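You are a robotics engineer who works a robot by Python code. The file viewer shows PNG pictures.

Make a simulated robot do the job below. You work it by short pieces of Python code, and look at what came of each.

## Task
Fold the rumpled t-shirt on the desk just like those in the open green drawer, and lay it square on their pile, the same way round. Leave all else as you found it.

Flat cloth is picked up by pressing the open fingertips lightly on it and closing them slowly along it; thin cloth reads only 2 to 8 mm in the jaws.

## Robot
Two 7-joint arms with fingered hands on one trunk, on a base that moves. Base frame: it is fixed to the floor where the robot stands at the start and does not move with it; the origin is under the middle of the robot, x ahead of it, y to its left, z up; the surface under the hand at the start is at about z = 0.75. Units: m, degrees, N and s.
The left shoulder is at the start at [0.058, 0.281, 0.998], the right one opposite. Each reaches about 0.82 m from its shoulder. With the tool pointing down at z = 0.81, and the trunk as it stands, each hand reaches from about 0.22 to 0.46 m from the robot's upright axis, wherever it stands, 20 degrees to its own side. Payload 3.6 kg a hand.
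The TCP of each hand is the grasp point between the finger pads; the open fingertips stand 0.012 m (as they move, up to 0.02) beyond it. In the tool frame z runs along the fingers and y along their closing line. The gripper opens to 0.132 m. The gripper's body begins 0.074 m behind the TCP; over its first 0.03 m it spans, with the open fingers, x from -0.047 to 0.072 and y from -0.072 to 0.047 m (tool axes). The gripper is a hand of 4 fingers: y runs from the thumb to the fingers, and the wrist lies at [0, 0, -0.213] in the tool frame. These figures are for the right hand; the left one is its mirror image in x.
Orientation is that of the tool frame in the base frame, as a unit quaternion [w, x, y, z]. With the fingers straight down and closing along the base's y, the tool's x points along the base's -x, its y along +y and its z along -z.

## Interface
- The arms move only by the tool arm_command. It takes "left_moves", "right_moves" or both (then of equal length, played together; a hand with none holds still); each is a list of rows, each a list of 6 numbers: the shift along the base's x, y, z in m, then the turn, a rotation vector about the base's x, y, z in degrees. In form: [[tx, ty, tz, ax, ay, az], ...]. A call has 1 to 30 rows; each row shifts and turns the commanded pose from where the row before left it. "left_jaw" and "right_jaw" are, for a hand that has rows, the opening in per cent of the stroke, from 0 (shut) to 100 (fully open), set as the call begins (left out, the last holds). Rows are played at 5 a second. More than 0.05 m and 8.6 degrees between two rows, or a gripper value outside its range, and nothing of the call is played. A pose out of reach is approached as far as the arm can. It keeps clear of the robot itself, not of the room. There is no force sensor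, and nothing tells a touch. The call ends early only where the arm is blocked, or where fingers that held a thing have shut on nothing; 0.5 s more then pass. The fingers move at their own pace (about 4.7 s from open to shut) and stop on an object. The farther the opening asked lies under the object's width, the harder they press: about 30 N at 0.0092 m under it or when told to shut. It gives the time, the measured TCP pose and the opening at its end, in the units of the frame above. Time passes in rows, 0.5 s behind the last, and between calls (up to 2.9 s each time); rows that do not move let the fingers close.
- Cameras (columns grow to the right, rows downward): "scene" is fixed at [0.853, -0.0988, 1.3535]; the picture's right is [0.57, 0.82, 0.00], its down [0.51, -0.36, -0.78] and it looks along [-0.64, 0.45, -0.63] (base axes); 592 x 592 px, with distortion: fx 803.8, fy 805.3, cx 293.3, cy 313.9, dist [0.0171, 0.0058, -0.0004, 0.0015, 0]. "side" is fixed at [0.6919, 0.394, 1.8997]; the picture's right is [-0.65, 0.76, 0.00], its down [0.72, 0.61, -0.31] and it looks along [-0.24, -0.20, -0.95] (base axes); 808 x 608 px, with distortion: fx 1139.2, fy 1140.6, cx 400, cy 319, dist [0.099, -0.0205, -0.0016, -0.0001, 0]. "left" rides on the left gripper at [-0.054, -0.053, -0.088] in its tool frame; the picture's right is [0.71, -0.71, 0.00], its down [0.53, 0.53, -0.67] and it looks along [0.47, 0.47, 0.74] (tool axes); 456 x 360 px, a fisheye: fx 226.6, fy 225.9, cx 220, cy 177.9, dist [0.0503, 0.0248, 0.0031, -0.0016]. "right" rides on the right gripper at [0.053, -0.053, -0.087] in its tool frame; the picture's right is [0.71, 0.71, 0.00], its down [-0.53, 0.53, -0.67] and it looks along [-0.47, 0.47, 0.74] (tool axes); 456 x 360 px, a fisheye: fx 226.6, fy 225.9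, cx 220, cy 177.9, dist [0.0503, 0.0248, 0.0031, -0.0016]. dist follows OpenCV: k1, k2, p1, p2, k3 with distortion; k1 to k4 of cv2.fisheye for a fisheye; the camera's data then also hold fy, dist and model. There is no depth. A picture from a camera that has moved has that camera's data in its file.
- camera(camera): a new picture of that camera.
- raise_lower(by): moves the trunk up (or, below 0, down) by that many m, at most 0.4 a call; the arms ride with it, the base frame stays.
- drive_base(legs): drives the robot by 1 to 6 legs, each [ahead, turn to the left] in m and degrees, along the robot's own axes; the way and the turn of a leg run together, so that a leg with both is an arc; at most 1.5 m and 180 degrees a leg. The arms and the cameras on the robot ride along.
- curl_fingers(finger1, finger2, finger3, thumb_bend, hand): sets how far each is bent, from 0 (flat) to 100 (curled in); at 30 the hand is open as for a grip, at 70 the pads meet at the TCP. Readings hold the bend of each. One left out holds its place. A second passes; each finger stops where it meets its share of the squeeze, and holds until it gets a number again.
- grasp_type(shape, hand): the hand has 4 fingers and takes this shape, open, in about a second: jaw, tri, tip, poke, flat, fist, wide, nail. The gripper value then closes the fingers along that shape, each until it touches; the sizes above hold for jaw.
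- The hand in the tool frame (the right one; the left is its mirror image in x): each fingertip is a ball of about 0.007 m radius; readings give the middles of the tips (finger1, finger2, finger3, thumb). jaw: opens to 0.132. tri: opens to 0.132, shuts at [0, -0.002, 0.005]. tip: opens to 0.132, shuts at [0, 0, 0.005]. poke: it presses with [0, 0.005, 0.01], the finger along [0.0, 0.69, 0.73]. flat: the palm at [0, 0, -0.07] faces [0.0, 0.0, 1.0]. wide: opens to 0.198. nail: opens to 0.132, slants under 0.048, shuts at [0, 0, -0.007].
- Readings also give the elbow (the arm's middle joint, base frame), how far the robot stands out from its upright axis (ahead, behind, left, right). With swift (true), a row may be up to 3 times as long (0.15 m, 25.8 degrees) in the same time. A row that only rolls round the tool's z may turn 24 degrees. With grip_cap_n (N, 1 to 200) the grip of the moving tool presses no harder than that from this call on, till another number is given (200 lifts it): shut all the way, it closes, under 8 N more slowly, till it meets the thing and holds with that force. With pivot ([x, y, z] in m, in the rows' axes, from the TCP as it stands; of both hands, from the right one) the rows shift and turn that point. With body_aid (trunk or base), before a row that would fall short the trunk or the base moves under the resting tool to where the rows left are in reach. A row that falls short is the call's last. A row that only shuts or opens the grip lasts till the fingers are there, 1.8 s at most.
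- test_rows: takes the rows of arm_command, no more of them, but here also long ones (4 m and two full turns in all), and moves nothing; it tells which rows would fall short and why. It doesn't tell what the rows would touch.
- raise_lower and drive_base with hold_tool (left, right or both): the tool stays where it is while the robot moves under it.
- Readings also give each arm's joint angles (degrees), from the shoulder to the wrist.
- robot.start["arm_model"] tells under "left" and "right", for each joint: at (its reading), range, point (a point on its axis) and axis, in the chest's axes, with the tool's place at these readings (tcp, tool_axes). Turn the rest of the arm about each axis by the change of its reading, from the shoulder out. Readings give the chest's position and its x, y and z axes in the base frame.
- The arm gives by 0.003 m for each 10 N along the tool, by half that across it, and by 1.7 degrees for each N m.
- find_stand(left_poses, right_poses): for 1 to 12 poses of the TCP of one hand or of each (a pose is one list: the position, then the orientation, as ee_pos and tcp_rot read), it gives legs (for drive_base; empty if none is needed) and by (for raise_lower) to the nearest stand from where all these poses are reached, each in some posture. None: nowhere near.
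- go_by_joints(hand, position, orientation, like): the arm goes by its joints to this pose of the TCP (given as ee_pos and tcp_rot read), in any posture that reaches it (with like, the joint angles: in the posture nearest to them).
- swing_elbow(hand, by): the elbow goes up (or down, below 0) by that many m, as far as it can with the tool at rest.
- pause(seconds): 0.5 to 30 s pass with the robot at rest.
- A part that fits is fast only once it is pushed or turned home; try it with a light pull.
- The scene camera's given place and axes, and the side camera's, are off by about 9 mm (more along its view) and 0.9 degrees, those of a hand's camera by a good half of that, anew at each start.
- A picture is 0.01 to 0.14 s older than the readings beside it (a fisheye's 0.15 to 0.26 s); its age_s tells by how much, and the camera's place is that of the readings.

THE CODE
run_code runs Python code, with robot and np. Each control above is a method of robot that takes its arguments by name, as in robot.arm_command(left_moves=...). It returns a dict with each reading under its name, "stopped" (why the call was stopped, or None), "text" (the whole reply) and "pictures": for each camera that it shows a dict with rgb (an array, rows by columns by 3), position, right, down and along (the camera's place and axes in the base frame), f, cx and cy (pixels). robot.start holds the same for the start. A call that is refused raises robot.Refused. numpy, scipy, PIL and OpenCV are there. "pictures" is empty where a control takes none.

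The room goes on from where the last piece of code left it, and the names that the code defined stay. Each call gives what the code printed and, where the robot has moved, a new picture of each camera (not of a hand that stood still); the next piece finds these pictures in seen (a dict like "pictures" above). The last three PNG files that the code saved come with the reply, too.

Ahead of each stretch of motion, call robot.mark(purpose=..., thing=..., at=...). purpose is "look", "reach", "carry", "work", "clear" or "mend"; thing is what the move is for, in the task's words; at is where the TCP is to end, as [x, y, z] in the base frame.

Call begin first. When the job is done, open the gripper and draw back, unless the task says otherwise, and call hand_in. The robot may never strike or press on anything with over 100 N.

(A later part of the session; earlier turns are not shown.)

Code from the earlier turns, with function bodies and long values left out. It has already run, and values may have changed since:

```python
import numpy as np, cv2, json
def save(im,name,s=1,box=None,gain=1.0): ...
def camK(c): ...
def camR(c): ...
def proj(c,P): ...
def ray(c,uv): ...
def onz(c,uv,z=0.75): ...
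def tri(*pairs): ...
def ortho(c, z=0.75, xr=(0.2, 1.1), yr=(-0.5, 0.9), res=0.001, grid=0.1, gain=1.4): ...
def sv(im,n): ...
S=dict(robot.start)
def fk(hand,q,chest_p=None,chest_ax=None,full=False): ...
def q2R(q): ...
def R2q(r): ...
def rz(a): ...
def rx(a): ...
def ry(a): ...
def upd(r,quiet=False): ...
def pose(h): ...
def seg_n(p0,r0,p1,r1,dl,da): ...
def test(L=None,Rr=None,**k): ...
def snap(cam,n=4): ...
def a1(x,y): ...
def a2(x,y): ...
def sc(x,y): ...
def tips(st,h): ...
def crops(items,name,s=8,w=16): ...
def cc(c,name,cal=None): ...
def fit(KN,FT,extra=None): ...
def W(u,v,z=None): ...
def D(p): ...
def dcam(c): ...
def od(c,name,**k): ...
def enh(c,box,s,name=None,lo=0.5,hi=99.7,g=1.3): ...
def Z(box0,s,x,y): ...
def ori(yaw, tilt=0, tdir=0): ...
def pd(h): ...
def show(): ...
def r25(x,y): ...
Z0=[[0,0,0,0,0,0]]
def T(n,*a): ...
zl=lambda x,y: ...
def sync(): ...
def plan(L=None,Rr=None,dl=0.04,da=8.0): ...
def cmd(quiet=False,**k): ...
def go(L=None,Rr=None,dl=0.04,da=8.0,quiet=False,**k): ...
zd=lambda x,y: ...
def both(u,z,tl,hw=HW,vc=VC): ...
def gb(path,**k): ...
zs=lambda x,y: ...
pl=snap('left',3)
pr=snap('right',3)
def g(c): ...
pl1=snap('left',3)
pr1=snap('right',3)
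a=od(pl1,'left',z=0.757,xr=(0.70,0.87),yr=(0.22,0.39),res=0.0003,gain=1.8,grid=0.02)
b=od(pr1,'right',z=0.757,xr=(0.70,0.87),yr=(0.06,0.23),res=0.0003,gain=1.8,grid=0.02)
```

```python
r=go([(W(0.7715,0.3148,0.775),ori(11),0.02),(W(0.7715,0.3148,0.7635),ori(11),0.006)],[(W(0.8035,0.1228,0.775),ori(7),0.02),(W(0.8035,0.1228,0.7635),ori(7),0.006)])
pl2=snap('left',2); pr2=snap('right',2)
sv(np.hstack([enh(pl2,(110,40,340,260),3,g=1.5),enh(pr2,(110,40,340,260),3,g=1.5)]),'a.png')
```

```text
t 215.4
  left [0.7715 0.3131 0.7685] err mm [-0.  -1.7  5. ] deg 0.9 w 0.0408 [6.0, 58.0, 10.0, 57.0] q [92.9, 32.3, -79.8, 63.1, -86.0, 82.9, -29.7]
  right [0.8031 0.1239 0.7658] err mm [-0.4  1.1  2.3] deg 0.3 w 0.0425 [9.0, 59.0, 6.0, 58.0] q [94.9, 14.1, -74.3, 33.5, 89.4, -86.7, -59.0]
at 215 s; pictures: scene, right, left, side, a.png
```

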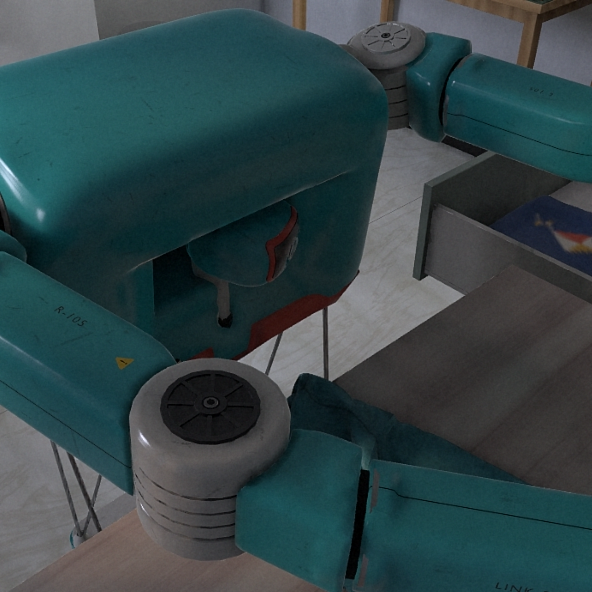

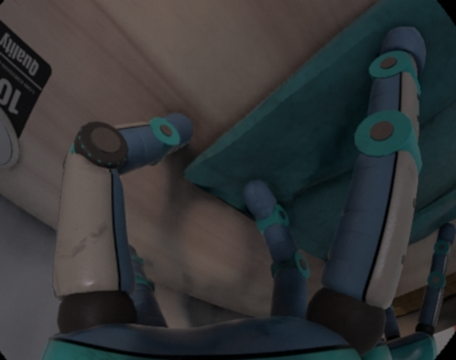

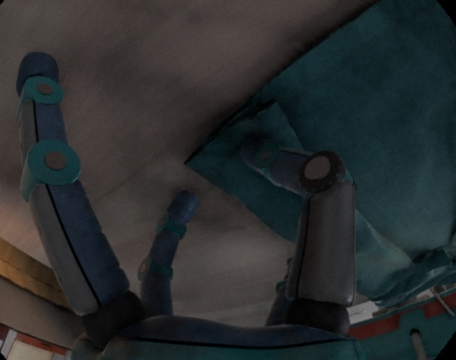

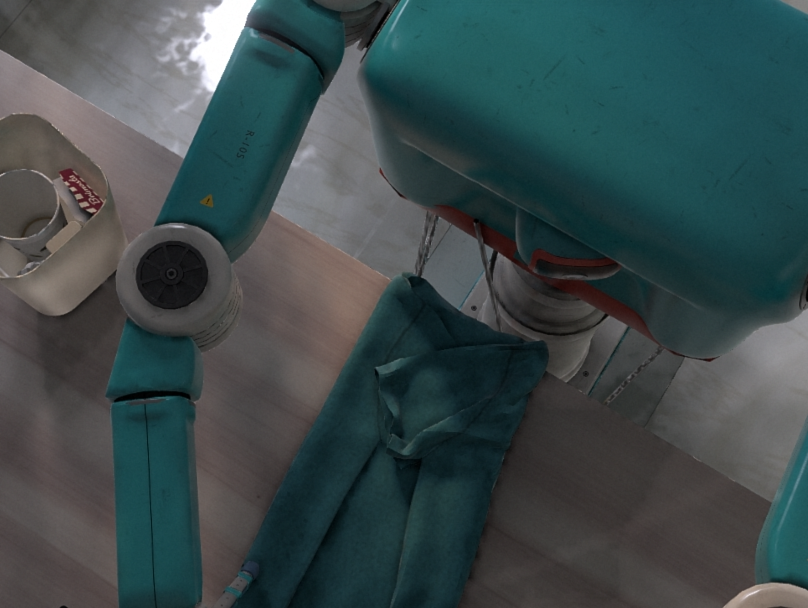

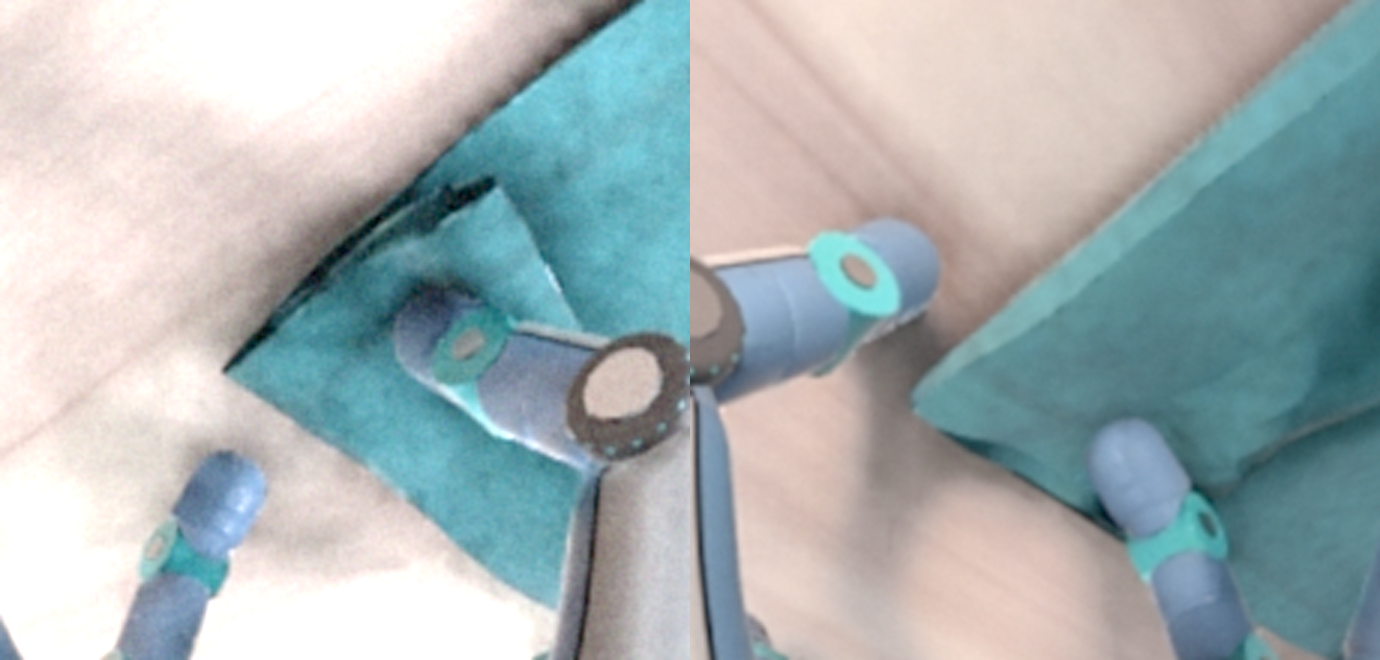

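```python
r=cmd(left_moves=Z0*2,right_moves=Z0*2,left_jaw=0,right_jaw=0)
pl3=snap('left',2); pr3=snap('right',2)
sv(np.hstack([enh(pl3,(110,40,340,260),3,g=1.5),enh(pr3,(110,40,340,260),3,g=1.5)]),'a.png')
```

```text
t 218.1
  left [0.7713 0.3132 0.7668] err mm [-0.2 -1.6  3.3] deg 0.7 w 0.0109 [17.0, 74.0, 17.0, 61.0] q [92.9, 32.2, -79.9, 63.0, -86.0, 83.0, -29.7]
  right [0.8036 0.123  0.7643] err mm [0.1 0.2 0.8] deg 0.3 w 0.0102 [19.0, 66.0, 19.0, 70.0] q [94.8, 14.0, -74.3, 33.4, 89.3, -86.8, -59.0]
at 219 s; pictures: scene, right, left, side, a.png
```

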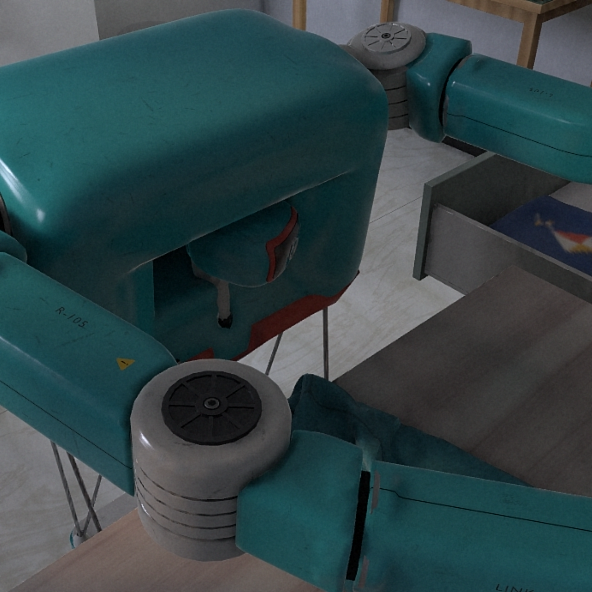

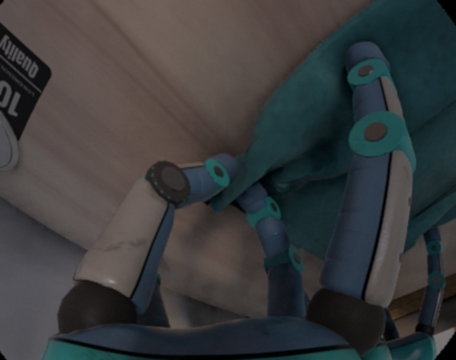

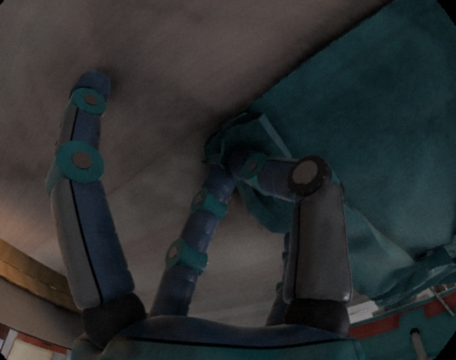

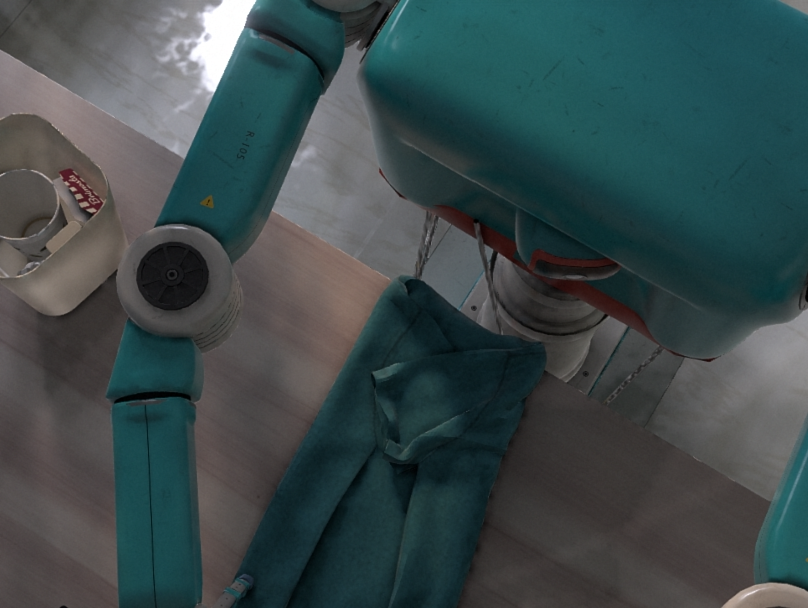

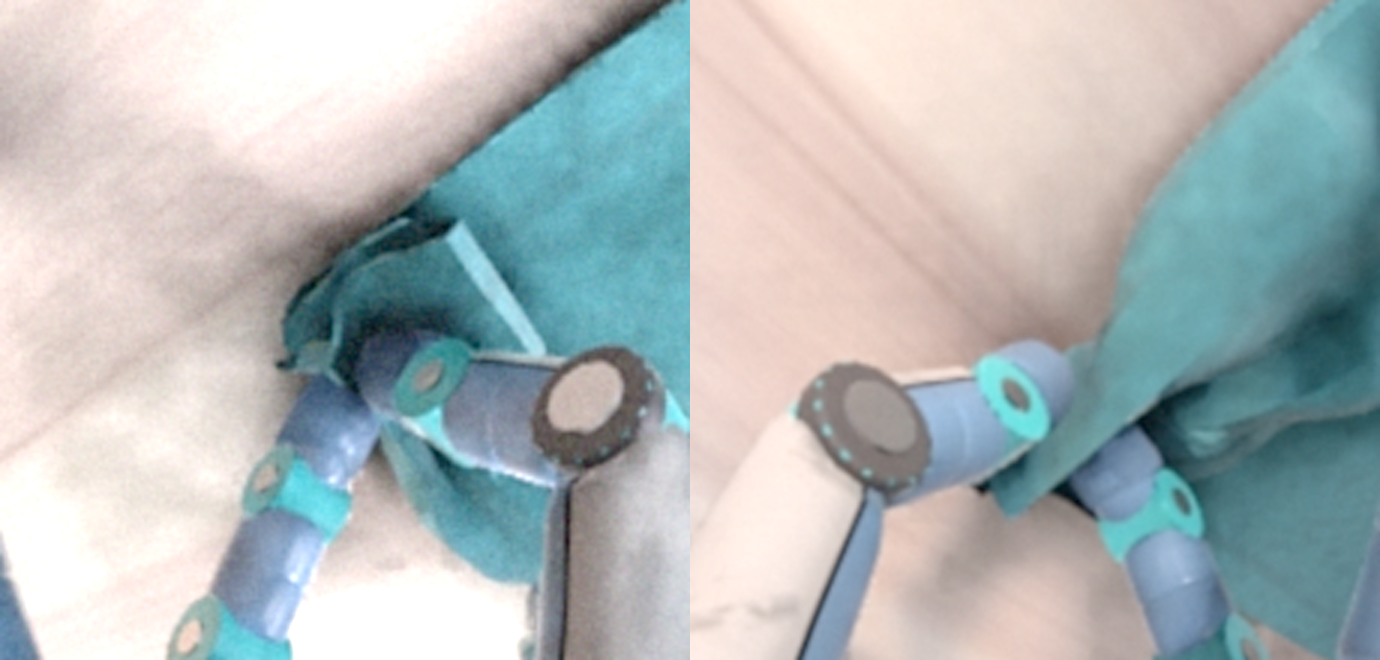

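```python
L0=np.array([0.7715,0.3140]);R0=np.array([0.8035,0.1228]);L1=np.array([0.378,0.251]);R1=np.array([0.386,0.069])
def arc(f,h,tilt,z0=0.767):
    l=L0+(L1-L0)*f;r=R0+(R1-R0)*f
    yl=11+(4-11)*f;yr=7+(4-7)*f
    return (W(l[0],l[1],z0+h),ori(yl,tilt,yl)),(W(r[0],r[1],z0+h),ori(yr,tilt,yr))
pts=[arc(0.01,0.015,0),arc(0.08,0.055,2),arc(0.2,0.11,6)]
Lw=[p[0] for p in pts];Rw=[p[1] for p in pts]
t=test(Lw,Rw)
if t.startswith('every'):
    robot.mark(purpose='work',thing='t-shirt: fold the hem onto the shoulders',at=[float(x) for x in W(0.378,0.251,0.785)])
    r=go(Lw,Rw,dl=0.02)
    pl4=snap('left',2); pr4=snap('right',2)
    sv(np.hstack([enh(pl4,(0,0,456,360),1.7,g=1.5),enh(pr4,(0,0,456,360),1.7,g=1.5)]),'a.png')
```

```text
every row is in reach
left fingertips at the last pose, as now bent (base frame): [[0.713, 0.421, 0.881], [0.643, 0.394, 0.872], [0.57, 0.375, 0.866], [0.647, 0.382, 0.875]]
right fingertips at the last pose, as now bent (base frame): [[0.621, 0.196, 0.866], [0.693, 0.231, 0.875], [0.779, 0.237, 0.886], [0.696, 0.218, 0.874]]
t 221.1
  left [0.6926 0.3019 0.8771] err mm [-0.2  0.5  0.1] deg 0.3 w 0.0109 [28.0, 74.0, 28.0, 62.0] q [103.2, 44.3, -77.3, 92.4, -83.1, 88.3, -10.5]
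  right [0.7203 0.1126 0.8768] err mm [ 0.3  0.6 -0.2] deg 0.3 w 0.0102 [27.0, 66.0, 17.0, 70.0] q [100.5, 37.1, -72.0, 81.5, 93.3, -91.1, -30.7]
at 221 s; pictures: scene, right, left, side, a.png
```

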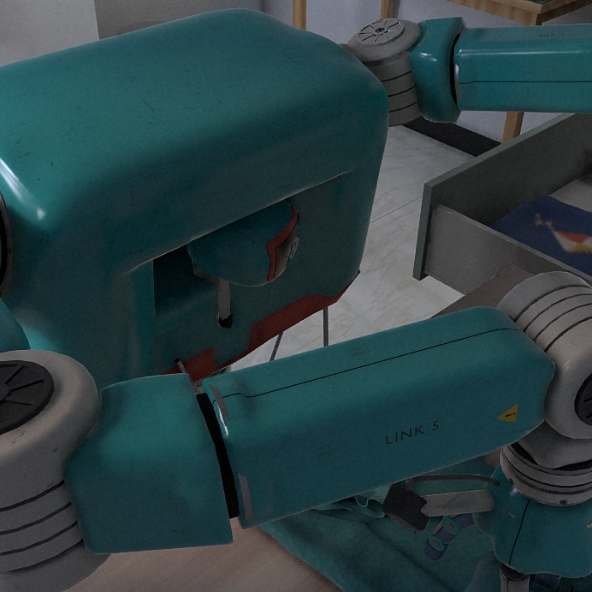

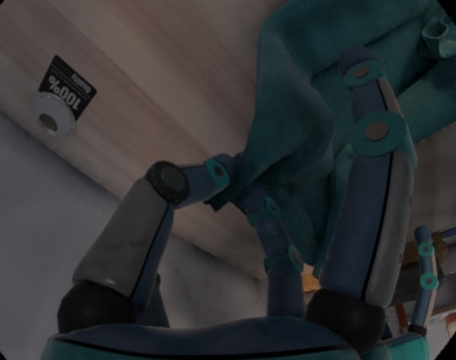

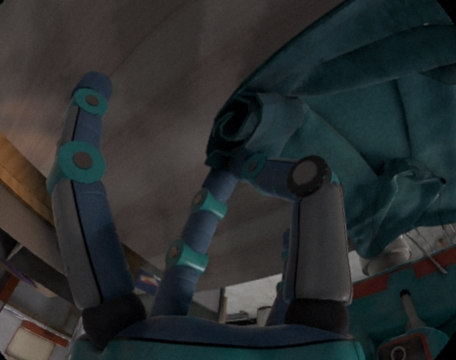

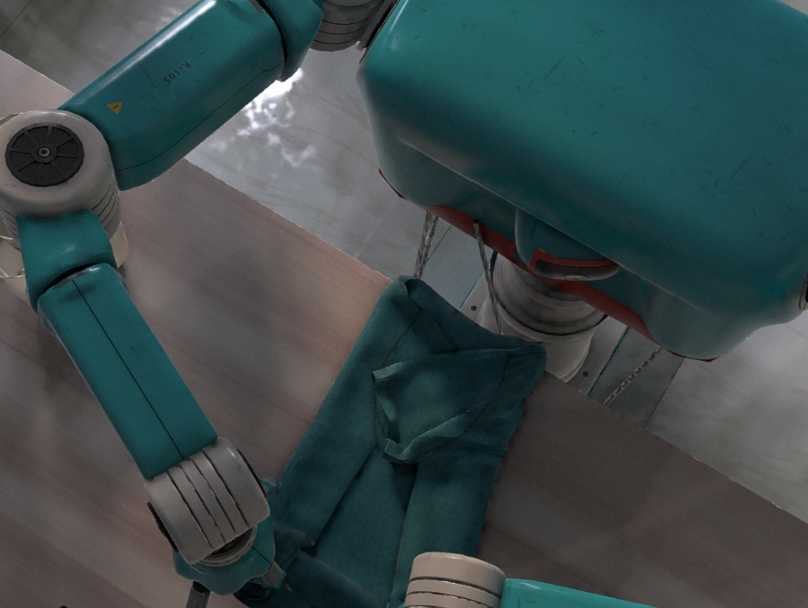

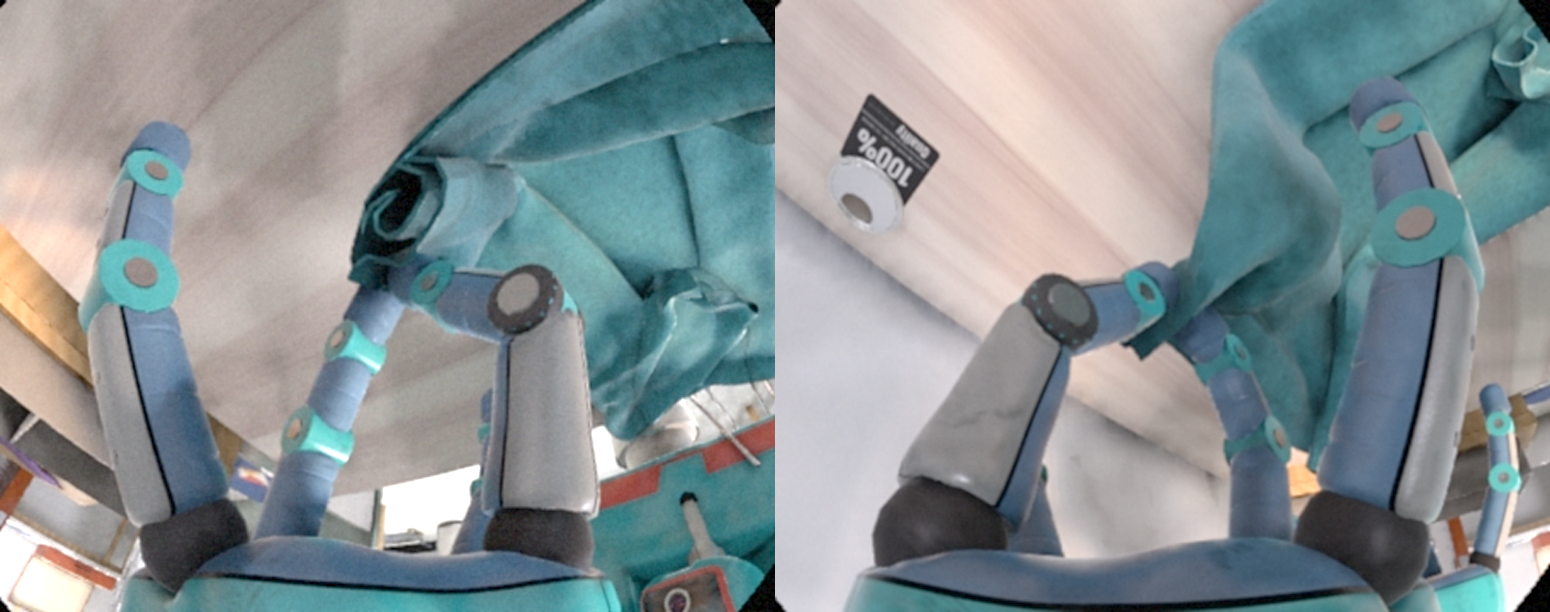

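```python
pl4=snap('left',6); pr4=snap('right',6); ps=snap('scene',4); pi=snap('side',4)
enh(pl4,(170,0,456,260),3.6,'a.png',g=1.2)
enh(pr4,(170,0,456,300),3.2,'b.png',g=1.2)
sv(np.hstack([enh(ps,(250,420,592,592),2.6,g=1.3)[:440],enh(pi,(220,430,480,608),2.6,g=1.3)[:440]]),'c.png')
```

```text
at 221 s; pictures: a.png, b.png, c.png
```

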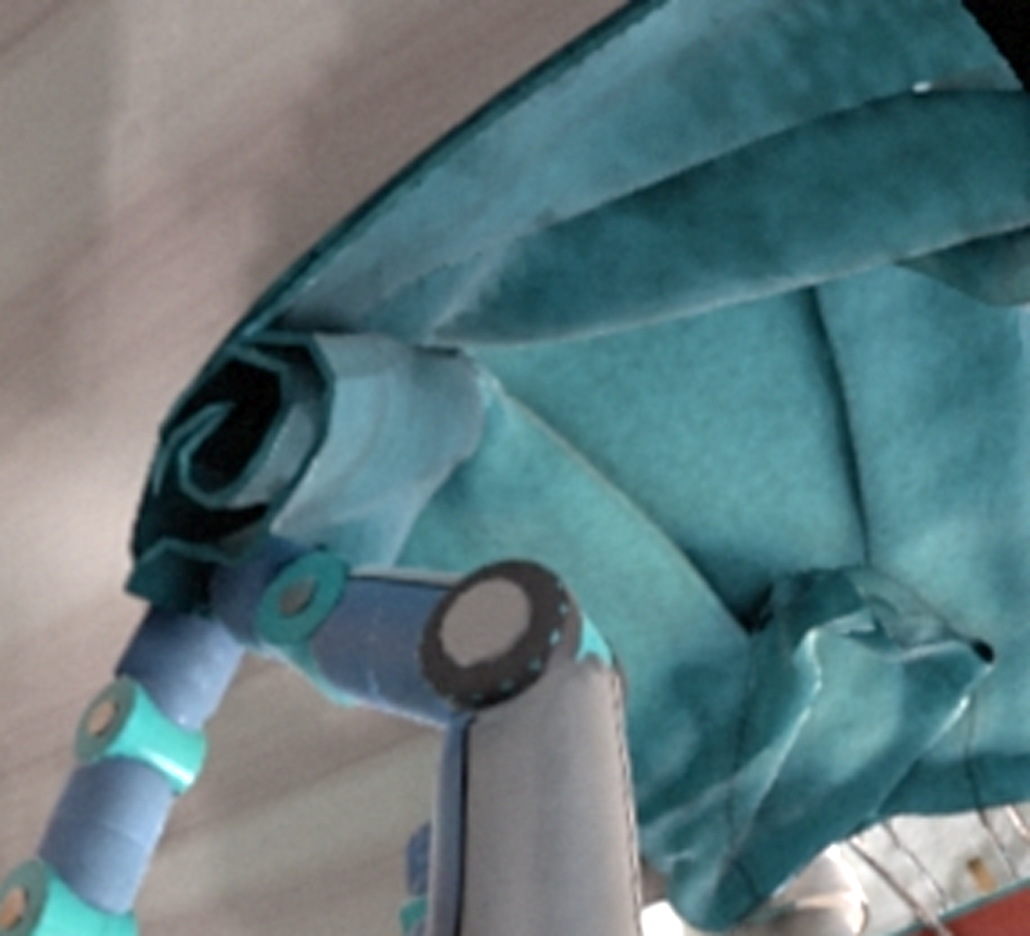

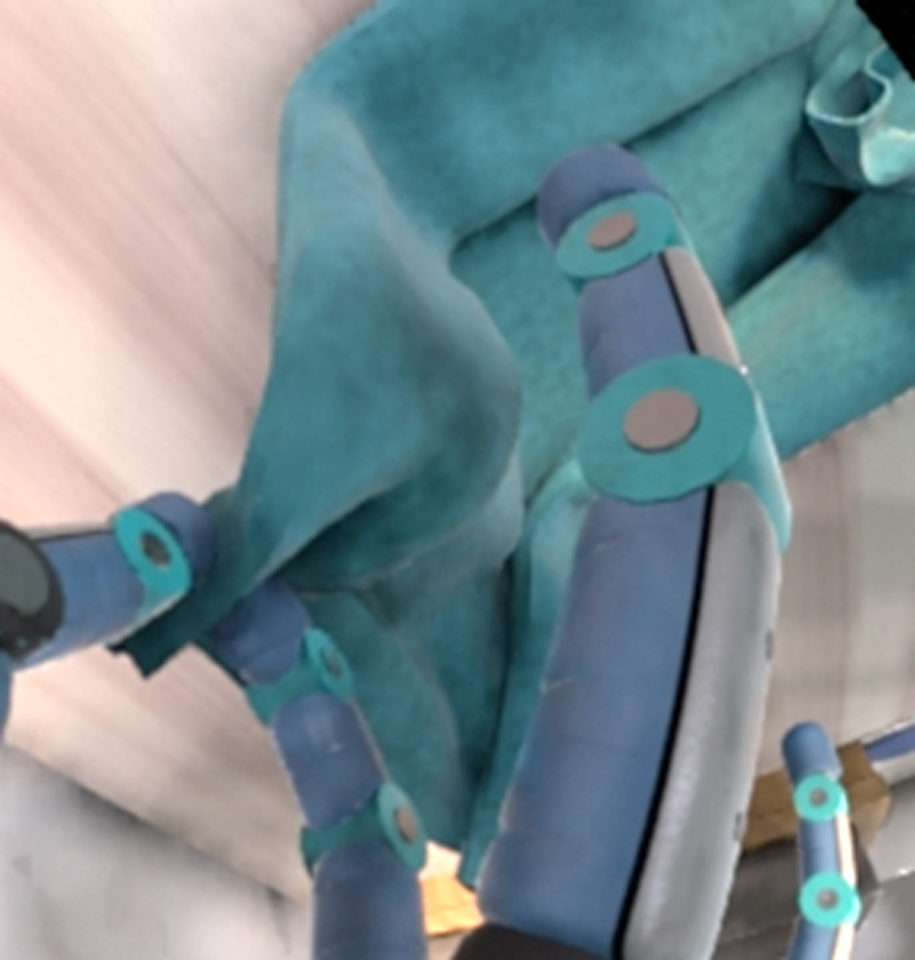

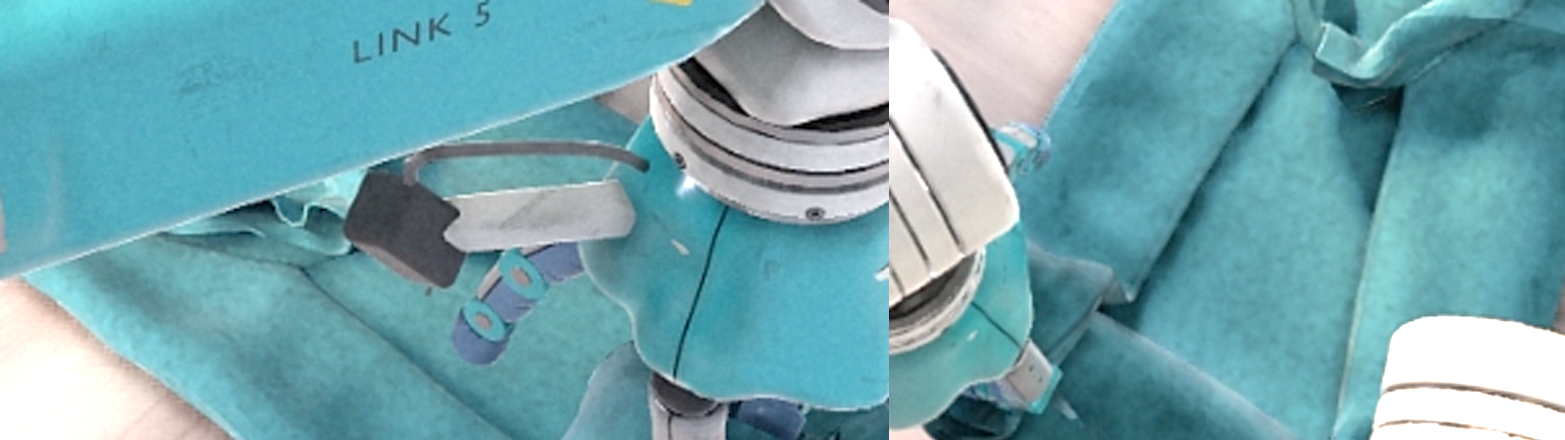

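```python
pts=[arc(0.35,0.168,24),arc(0.5,0.195,42)]
Lw=[p[0] for p in pts];Rw=[p[1] for p in pts]
t=test(Lw,Rw)
if t.startswith('every'):
    r=go(Lw,Rw,dl=0.02,da=5)
    pl5=snap('left',3); pr5=snap('right',3)
    sv(np.hstack([enh(pl5,(0,0,456,360),1.7,g=1.5),enh(pr5,(0,0,456,360),1.7,g=1.5)]),'a.png')
    print(S['left_elbow'],S['right_elbow'])
```

```text
every row is in reach
left fingertips at the last pose, as now bent (base frame): [[0.584, 0.378, 1.009], [0.532, 0.359, 0.958], [0.477, 0.348, 0.908], [0.533, 0.346, 0.96]]
right fingertips at the last pose, as now bent (base frame): [[0.523, 0.169, 0.908], [0.572, 0.197, 0.96], [0.636, 0.196, 1.018], [0.576, 0.185, 0.959]]
t 223.6
  left [0.5746 0.2824 0.9613] err mm [-0.2 -0.1 -0.7] deg 0.3 w 0.0105 [28.0, 73.0, 28.0, 62.0] q [121.4, 45.1, -76.4, 133.7, -99.3, 98.0, 31.2]
  right [0.5946 0.0967 0.9619] err mm [-0.2  0.8 -0.1] deg 0.3 w 0.0099 [27.0, 66.0, 17.0, 70.0] q [110.4, 52.2, -68.2, 135.8, 73.7, -94.5, 12.5]
[0.4301, 0.6051, 1.1771] [0.5372, -0.123, 1.1341]
at 225 s; pictures: scene, right, left, side, a.png
```

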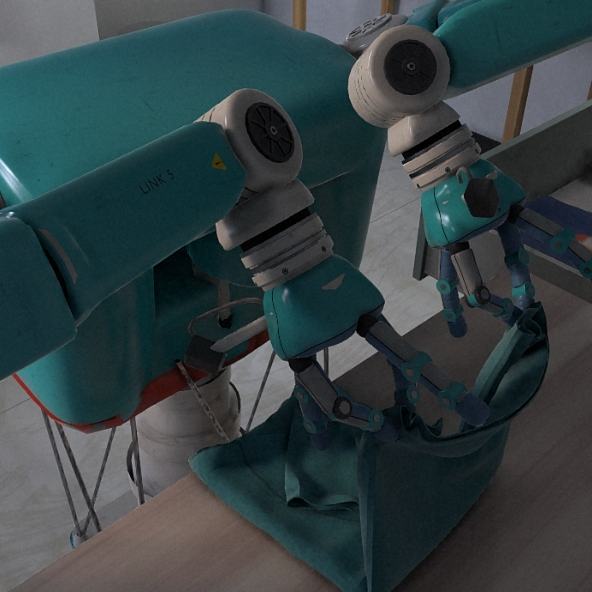

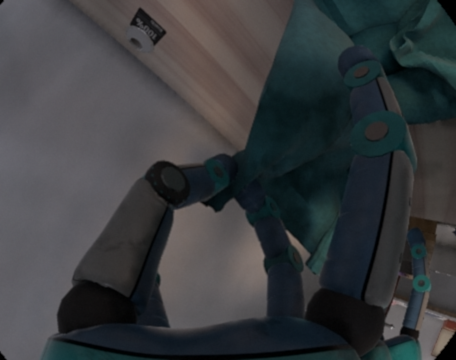

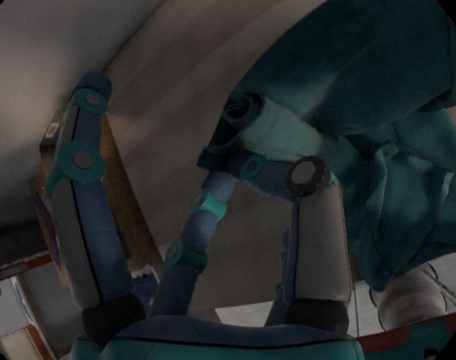

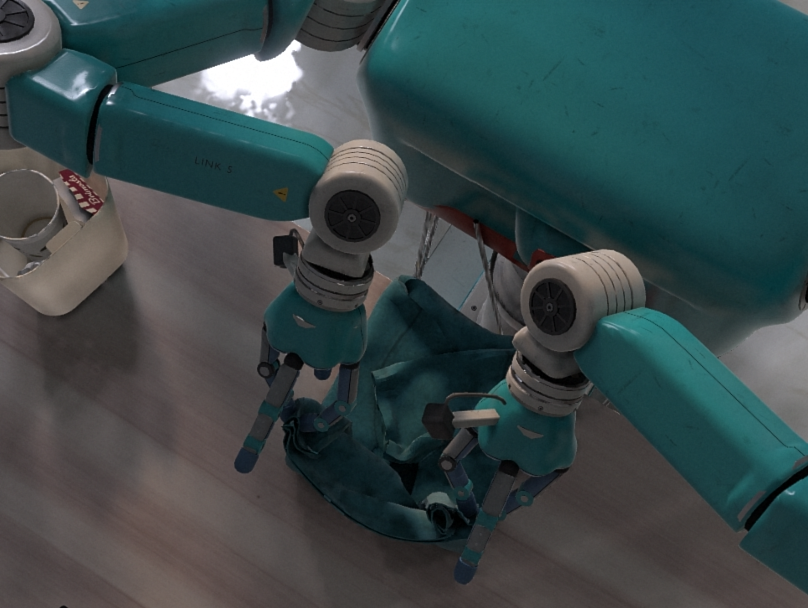

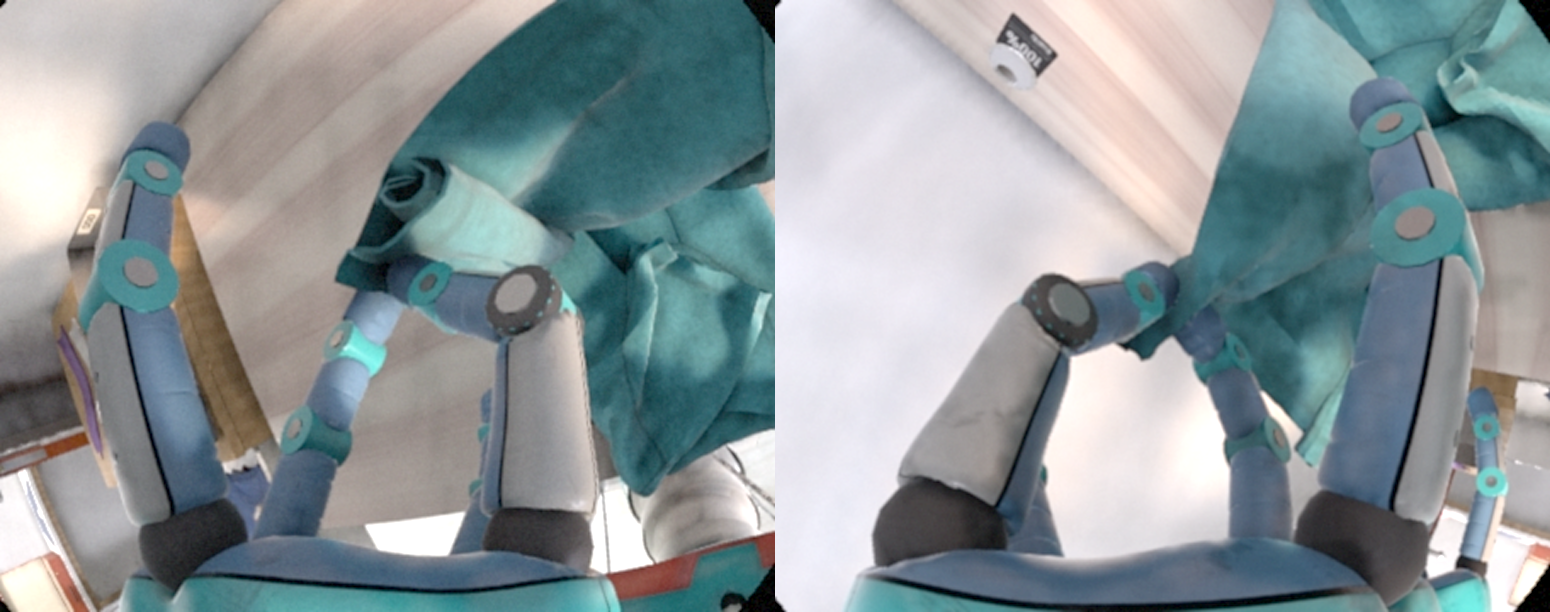

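```python
ps=snap('scene',6); pi=snap('side',6); pl5=snap('left',6)
enh(ps,(170,270,592,592),3,'a.png',g=1.3)
enh(pi,(230,260,560,590),3.2,'b.png',g=1.3)
enh(pl5,(170,0,456,300),3.2,'c.png',g=1.2)
show()
```

```text
left [0.5746 0.2824 0.9613] w 0.0105 [28.0, 73.0, 28.0, 62.0] [[0.633, 0.29, 1.009], [0.58, 0.279, 0.958], [0.522, 0.276, 0.908], [0.578, 0.266, 0.96]]
right [0.5946 0.0967 0.9619] w 0.0099 [27.0, 66.0, 17.0, 70.0] [[0.541, 0.091, 0.909], [0.595, 0.113, 0.961], [0.658, 0.102, 1.019], [0.596, 0.1, 0.959]]
at 225 s; pictures: a.png, b.png, c.png
```

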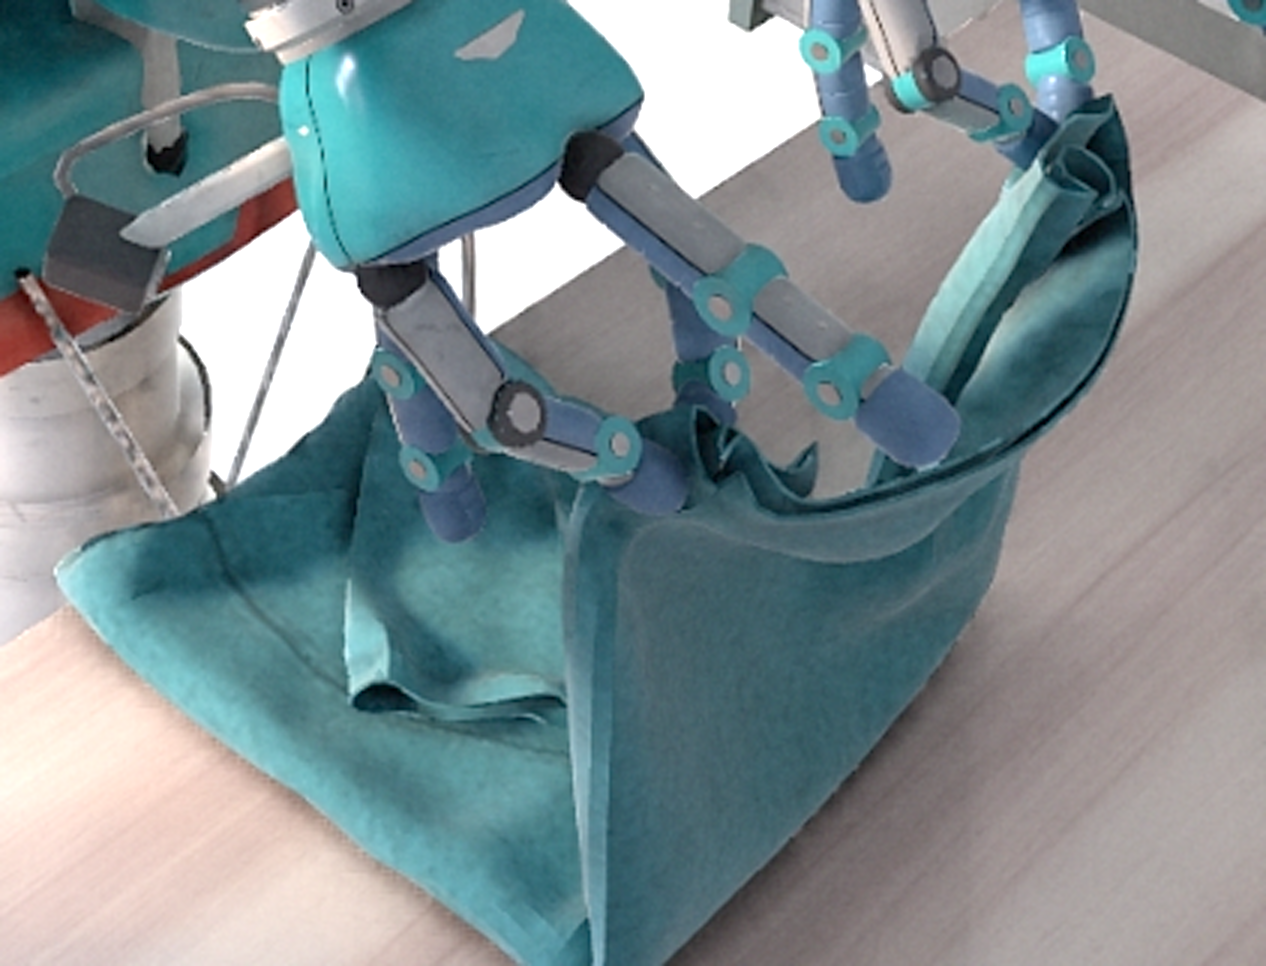

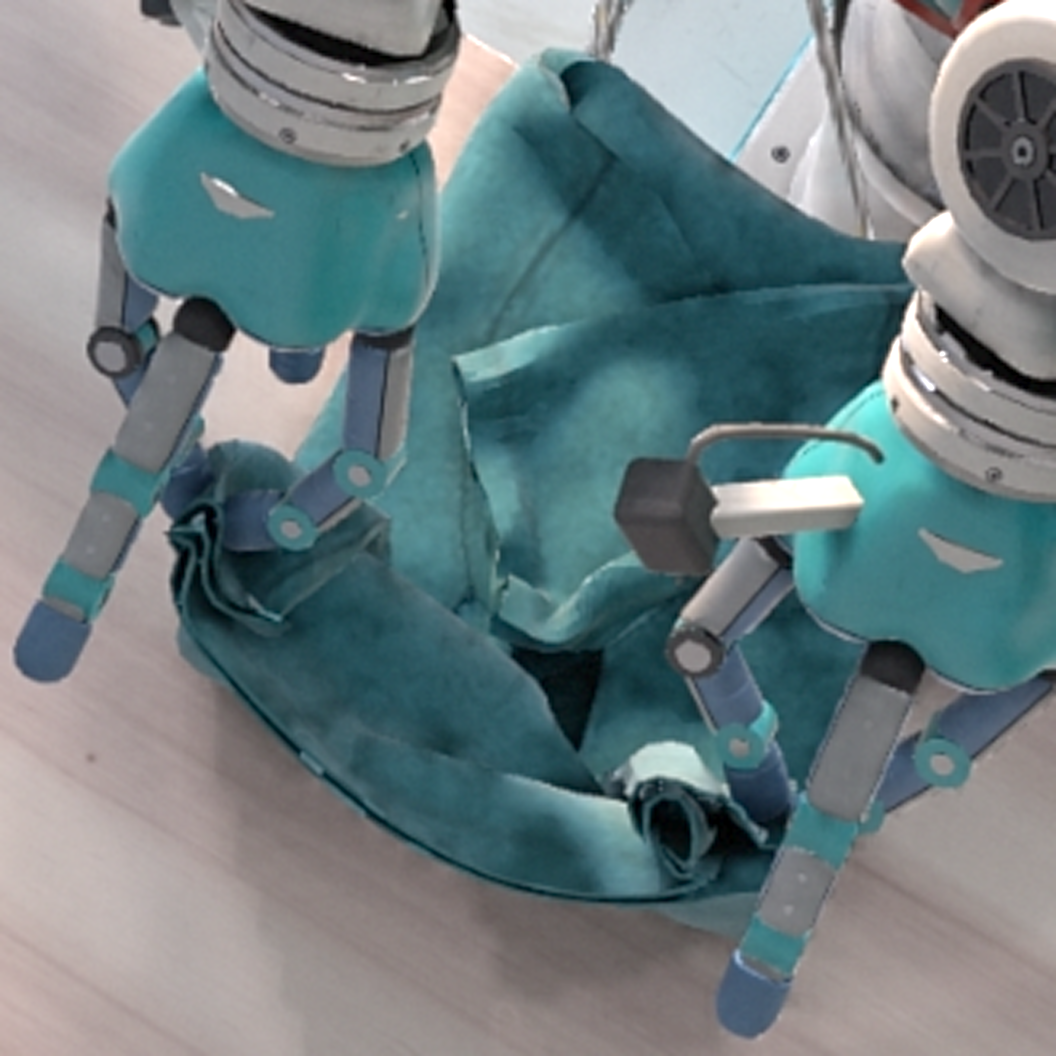

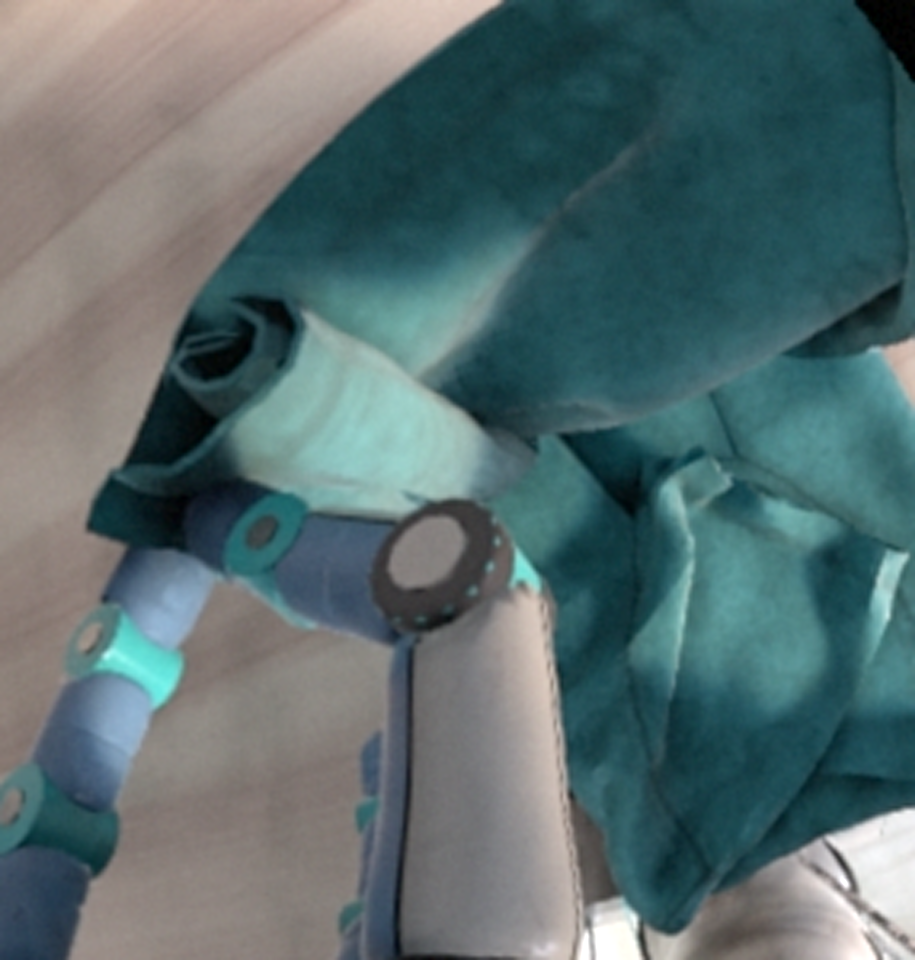

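```python
cs=cc(pi,'side');cn=cc(ps,'scene')
P=np.array([(175,535),(178,600),(205,660),(250,712),(320,765),(400,832),(500,882),(600,900),(690,897),(750,878),(785,850)])/3.2+[230,260]
for z in (0.95,0.965):
    Q=D(onz(cs,P,z));print(z,Q[:,:2].round(3).tolist(),np.linalg.norm(np.diff(Q,axis=0),axis=1).sum())
# match with the scene camera's hem curve
H=np.array([(695,410),(700,450),(740,490),(800,508),(870,500),(940,478),(1000,450),(1060,405),(1105,345),(1130,270),(1135,200),(1122,140),(1110,100)])/3+[170,270]
Hd=np.concatenate([np.linspace(H[i],H[i+1],20) for i in range(len(H)-1)])
out=[]
for p in P:
    best=None
    for z in np.arange(0.92,1.0,0.001):
        X=onz(cs,[p],z);u=proj(cn,X)[0];d=np.linalg.norm(Hd-u,axis=1).min()
        if best is None or d<best[0]: best=(d,D(X)[0])
    out.append(best[1]);print(round(best[0],1),best[1].round(3))
print(np.linalg.norm(np.diff(np.array(out),axis=0),axis=1).sum())
T('Rcorner',(cs,np.array([170,535])/3.2+[230,260]),(cn,np.array([695,408])/3+[170,270]))
T('collar R',(cs,np.array([548,48])/3.2+[230,260]),(cn,np.array([58,565])/3+[170,270]))
```

```text
0.95 [[0.601, 0.101], [0.615, 0.111], [0.625, 0.126], [0.63, 0.144], [0.631, 0.167], [0.635, 0.193], [0.631, 0.222], [0.621, 0.246], [0.608, 0.265], [0.596, 0.275], [0.585, 0.279]] 0.20849392469451108
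0.965 [[0.603, 0.104], [0.617, 0.114], [0.626, 0.129], [0.631, 0.146], [0.633, 0.169], [0.636, 0.195], [0.633, 0.223], [0.623, 0.247], [0.611, 0.265], [0.598, 0.275], [0.588, 0.279]] 0.20517729716930888
0.5 [0.604 0.104 0.966]
0.3 [0.617 0.113 0.96 ]
0.3 [0.626 0.128 0.958]
0.4 [0.63  0.144 0.955]
0.4 [0.631 0.166 0.948]
0.1 [0.635 0.193 0.95 ]
1.8 [0.632 0.222 0.951]
0.1 [0.62  0.245 0.94 ]
0.5 [0.609 0.265 0.955]
0.1 [0.598 0.275 0.963]
0.4 [0.589 0.279 0.972]
0.21683526110365003
Rcorner [0.601 0.104 0.982] [0.0061 0.0061]
collar R [0.373 0.075 0.766] [0.0004 0.0004]
at 225 s; pictures: none, as the robot has not moved
```

```python
r=upd(robot.drive_base(legs=[[-0.30,0]],hold_tool='both'))
print(r['text'][:600]); show()
print(D(np.array(S['chest position'])),S['left_elbow'],S['right_elbow'])
```

```text
t 231.6 stopped: None
  left [0.5297, 0.3593, 0.9605] [0.355, -0.122, 0.926, 0.048] w 0.0105 q [110.7, 32.8, -83.5, 66.8, -110.3, 73.3, -20.6]
  right [0.5755, 0.1784, 0.961] [0.354, -0.106, 0.928, 0.042] w 0.0099 q [103.8, 34.9, -72.7, 64.1, 68.1, -68.8, -39.7]
time_s: 231.6
left_ee_pos: [0.5297, 0.3593, 0.9605]
left_tcp_rot: [0.355, -0.122, 0.926, 0.048]
left_gripper_width: 0.0105
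left_shape: tip
left_bend: [28.0, 73.0, 28.0, 62.0]
left_fingertips: [[-0.0754, 0.0002, 0.0041], [-0.0012, -0.0044, 0.0054], [0.0749, 0.0, 0.004], [-0.0001, -0.0168, 0.0023]]
left_joint angles: [110.7, 32.8, -83.5, 66.8, -110.3, 73.3, -20.6]
left_elbow: [0.1802, 0.52, 1.1091]
right_ee_pos: [0.5755, 0.1784, 0.961]
right_tcp_rot: [0.354, -0.106, 0.928, 0.042]
right_gripper_width: 0.0099
right_shape: tip
right_bend: [27.0, 66.0, 17.0, 70.0]
right_fingertips: [[0.0757, -0.0004
left [0.576  0.2791 0.9605] w 0.0105 [28.0, 73.0, 28.0, 62.0] [[0.634, 0.286, 1.008], [0.581, 0.275, 0.957], [0.523, 0.273, 0.907], [0.58, 0.263, 0.959]]
right [0.5952 0.0935 0.961 ] w 0.0099 [27.0, 66.0, 17.0, 70.0] [[0.541, 0.089, 0.908], [0.596, 0.11, 0.96], [0.659, 0.098, 1.018], [0.597, 0.096, 0.959]]
[-0.08967072  0.19721015  0.9965    ] [0.1802, 0.52, 1.1091] [0.2673, -0.0861, 1.0801]
at 232 s; pictures: scene, right, left, side
```

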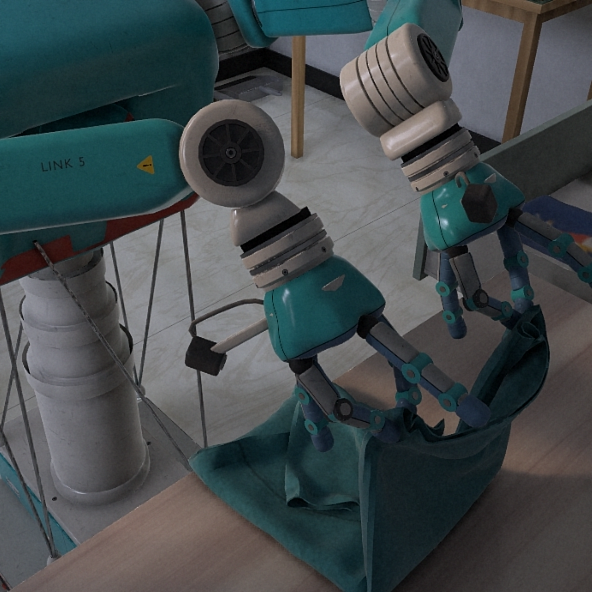

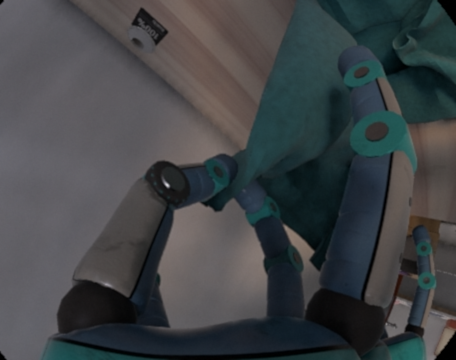

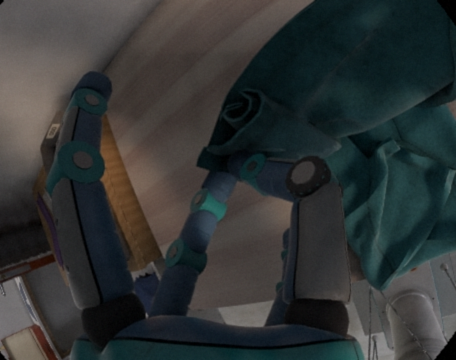

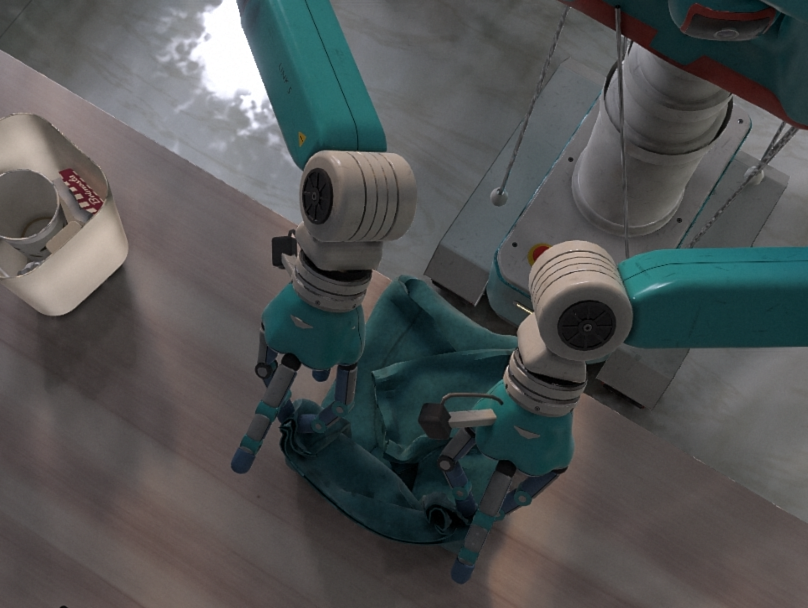

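```python
sync()
def two(u,v,z,half,yaw,tilt,ytool=None):
    yt=yaw if ytool is None else ytool
    d=np.array([-np.sin(np.radians(yaw)),np.cos(np.radians(yaw))])*half
    return (W(u+d[0],v+d[1],z),ori(yt,tilt,yt)),(W(u-d[0],v-d[1],z),ori(yt,tilt,yt))
allp=[two(0.555,0.184,0.953,0.104,6,52),two(0.52,0.179,0.938,0.105,5.5,60),two(0.46,0.171,0.893,0.105,5,60),two(0.415,0.165,0.853,0.105,4.5,60),two(0.392,0.162,0.825,0.105,4,60),two(0.383,0.161,0.79,0.105,4,60)]
t=test([p[0] for p in allp],[p[1] for p in allp])
if t.startswith('every'):
    r=go([p[0] for p in allp[:2]],[p[1] for p in allp[:2]],dl=0.015,da=4)
    ps=snap('scene',4); pi=snap('side',4); pl5=snap('left',4)
    enh(ps,(150,230,572,592),2.6,'a.png',g=1.3)
    enh(pi,(230,220,590,580),2.8,'b.png',g=1.3)
    enh(pl5,(150,0,456,300),3,'c.png',g=1.2)
```

```text
every row is in reach
left fingertips at the last pose, as now bent (base frame): [[0.373, 0.325, 0.853], [0.338, 0.314, 0.788], [0.299, 0.309, 0.723], [0.338, 0.301, 0.789]]
right fingertips at the last pose, as now bent (base frame): [[0.344, 0.104, 0.722], [0.376, 0.127, 0.789], [0.419, 0.12, 0.864], [0.379, 0.115, 0.789]]
t 233.4
  left [0.5091 0.2835 0.9383] err mm [-0.9 -0.   0.3] deg 0.3 w 0.0105 [28.0, 73.0, 28.0, 62.0] q [109.0, 41.7, -90.0, 101.7, -136.4, 79.0, 10.2]
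  right [0.5294 0.0746 0.9385] err mm [-0.7  0.1  0.5] deg 0.4 w 0.0099 [27.0, 66.0, 17.0, 70.0] q [96.0, 49.8, -76.5, 102.8, 38.8, -68.1, -9.0]
at 234 s; pictures: scene, right, left, side, a.png, b.png, c.png
```

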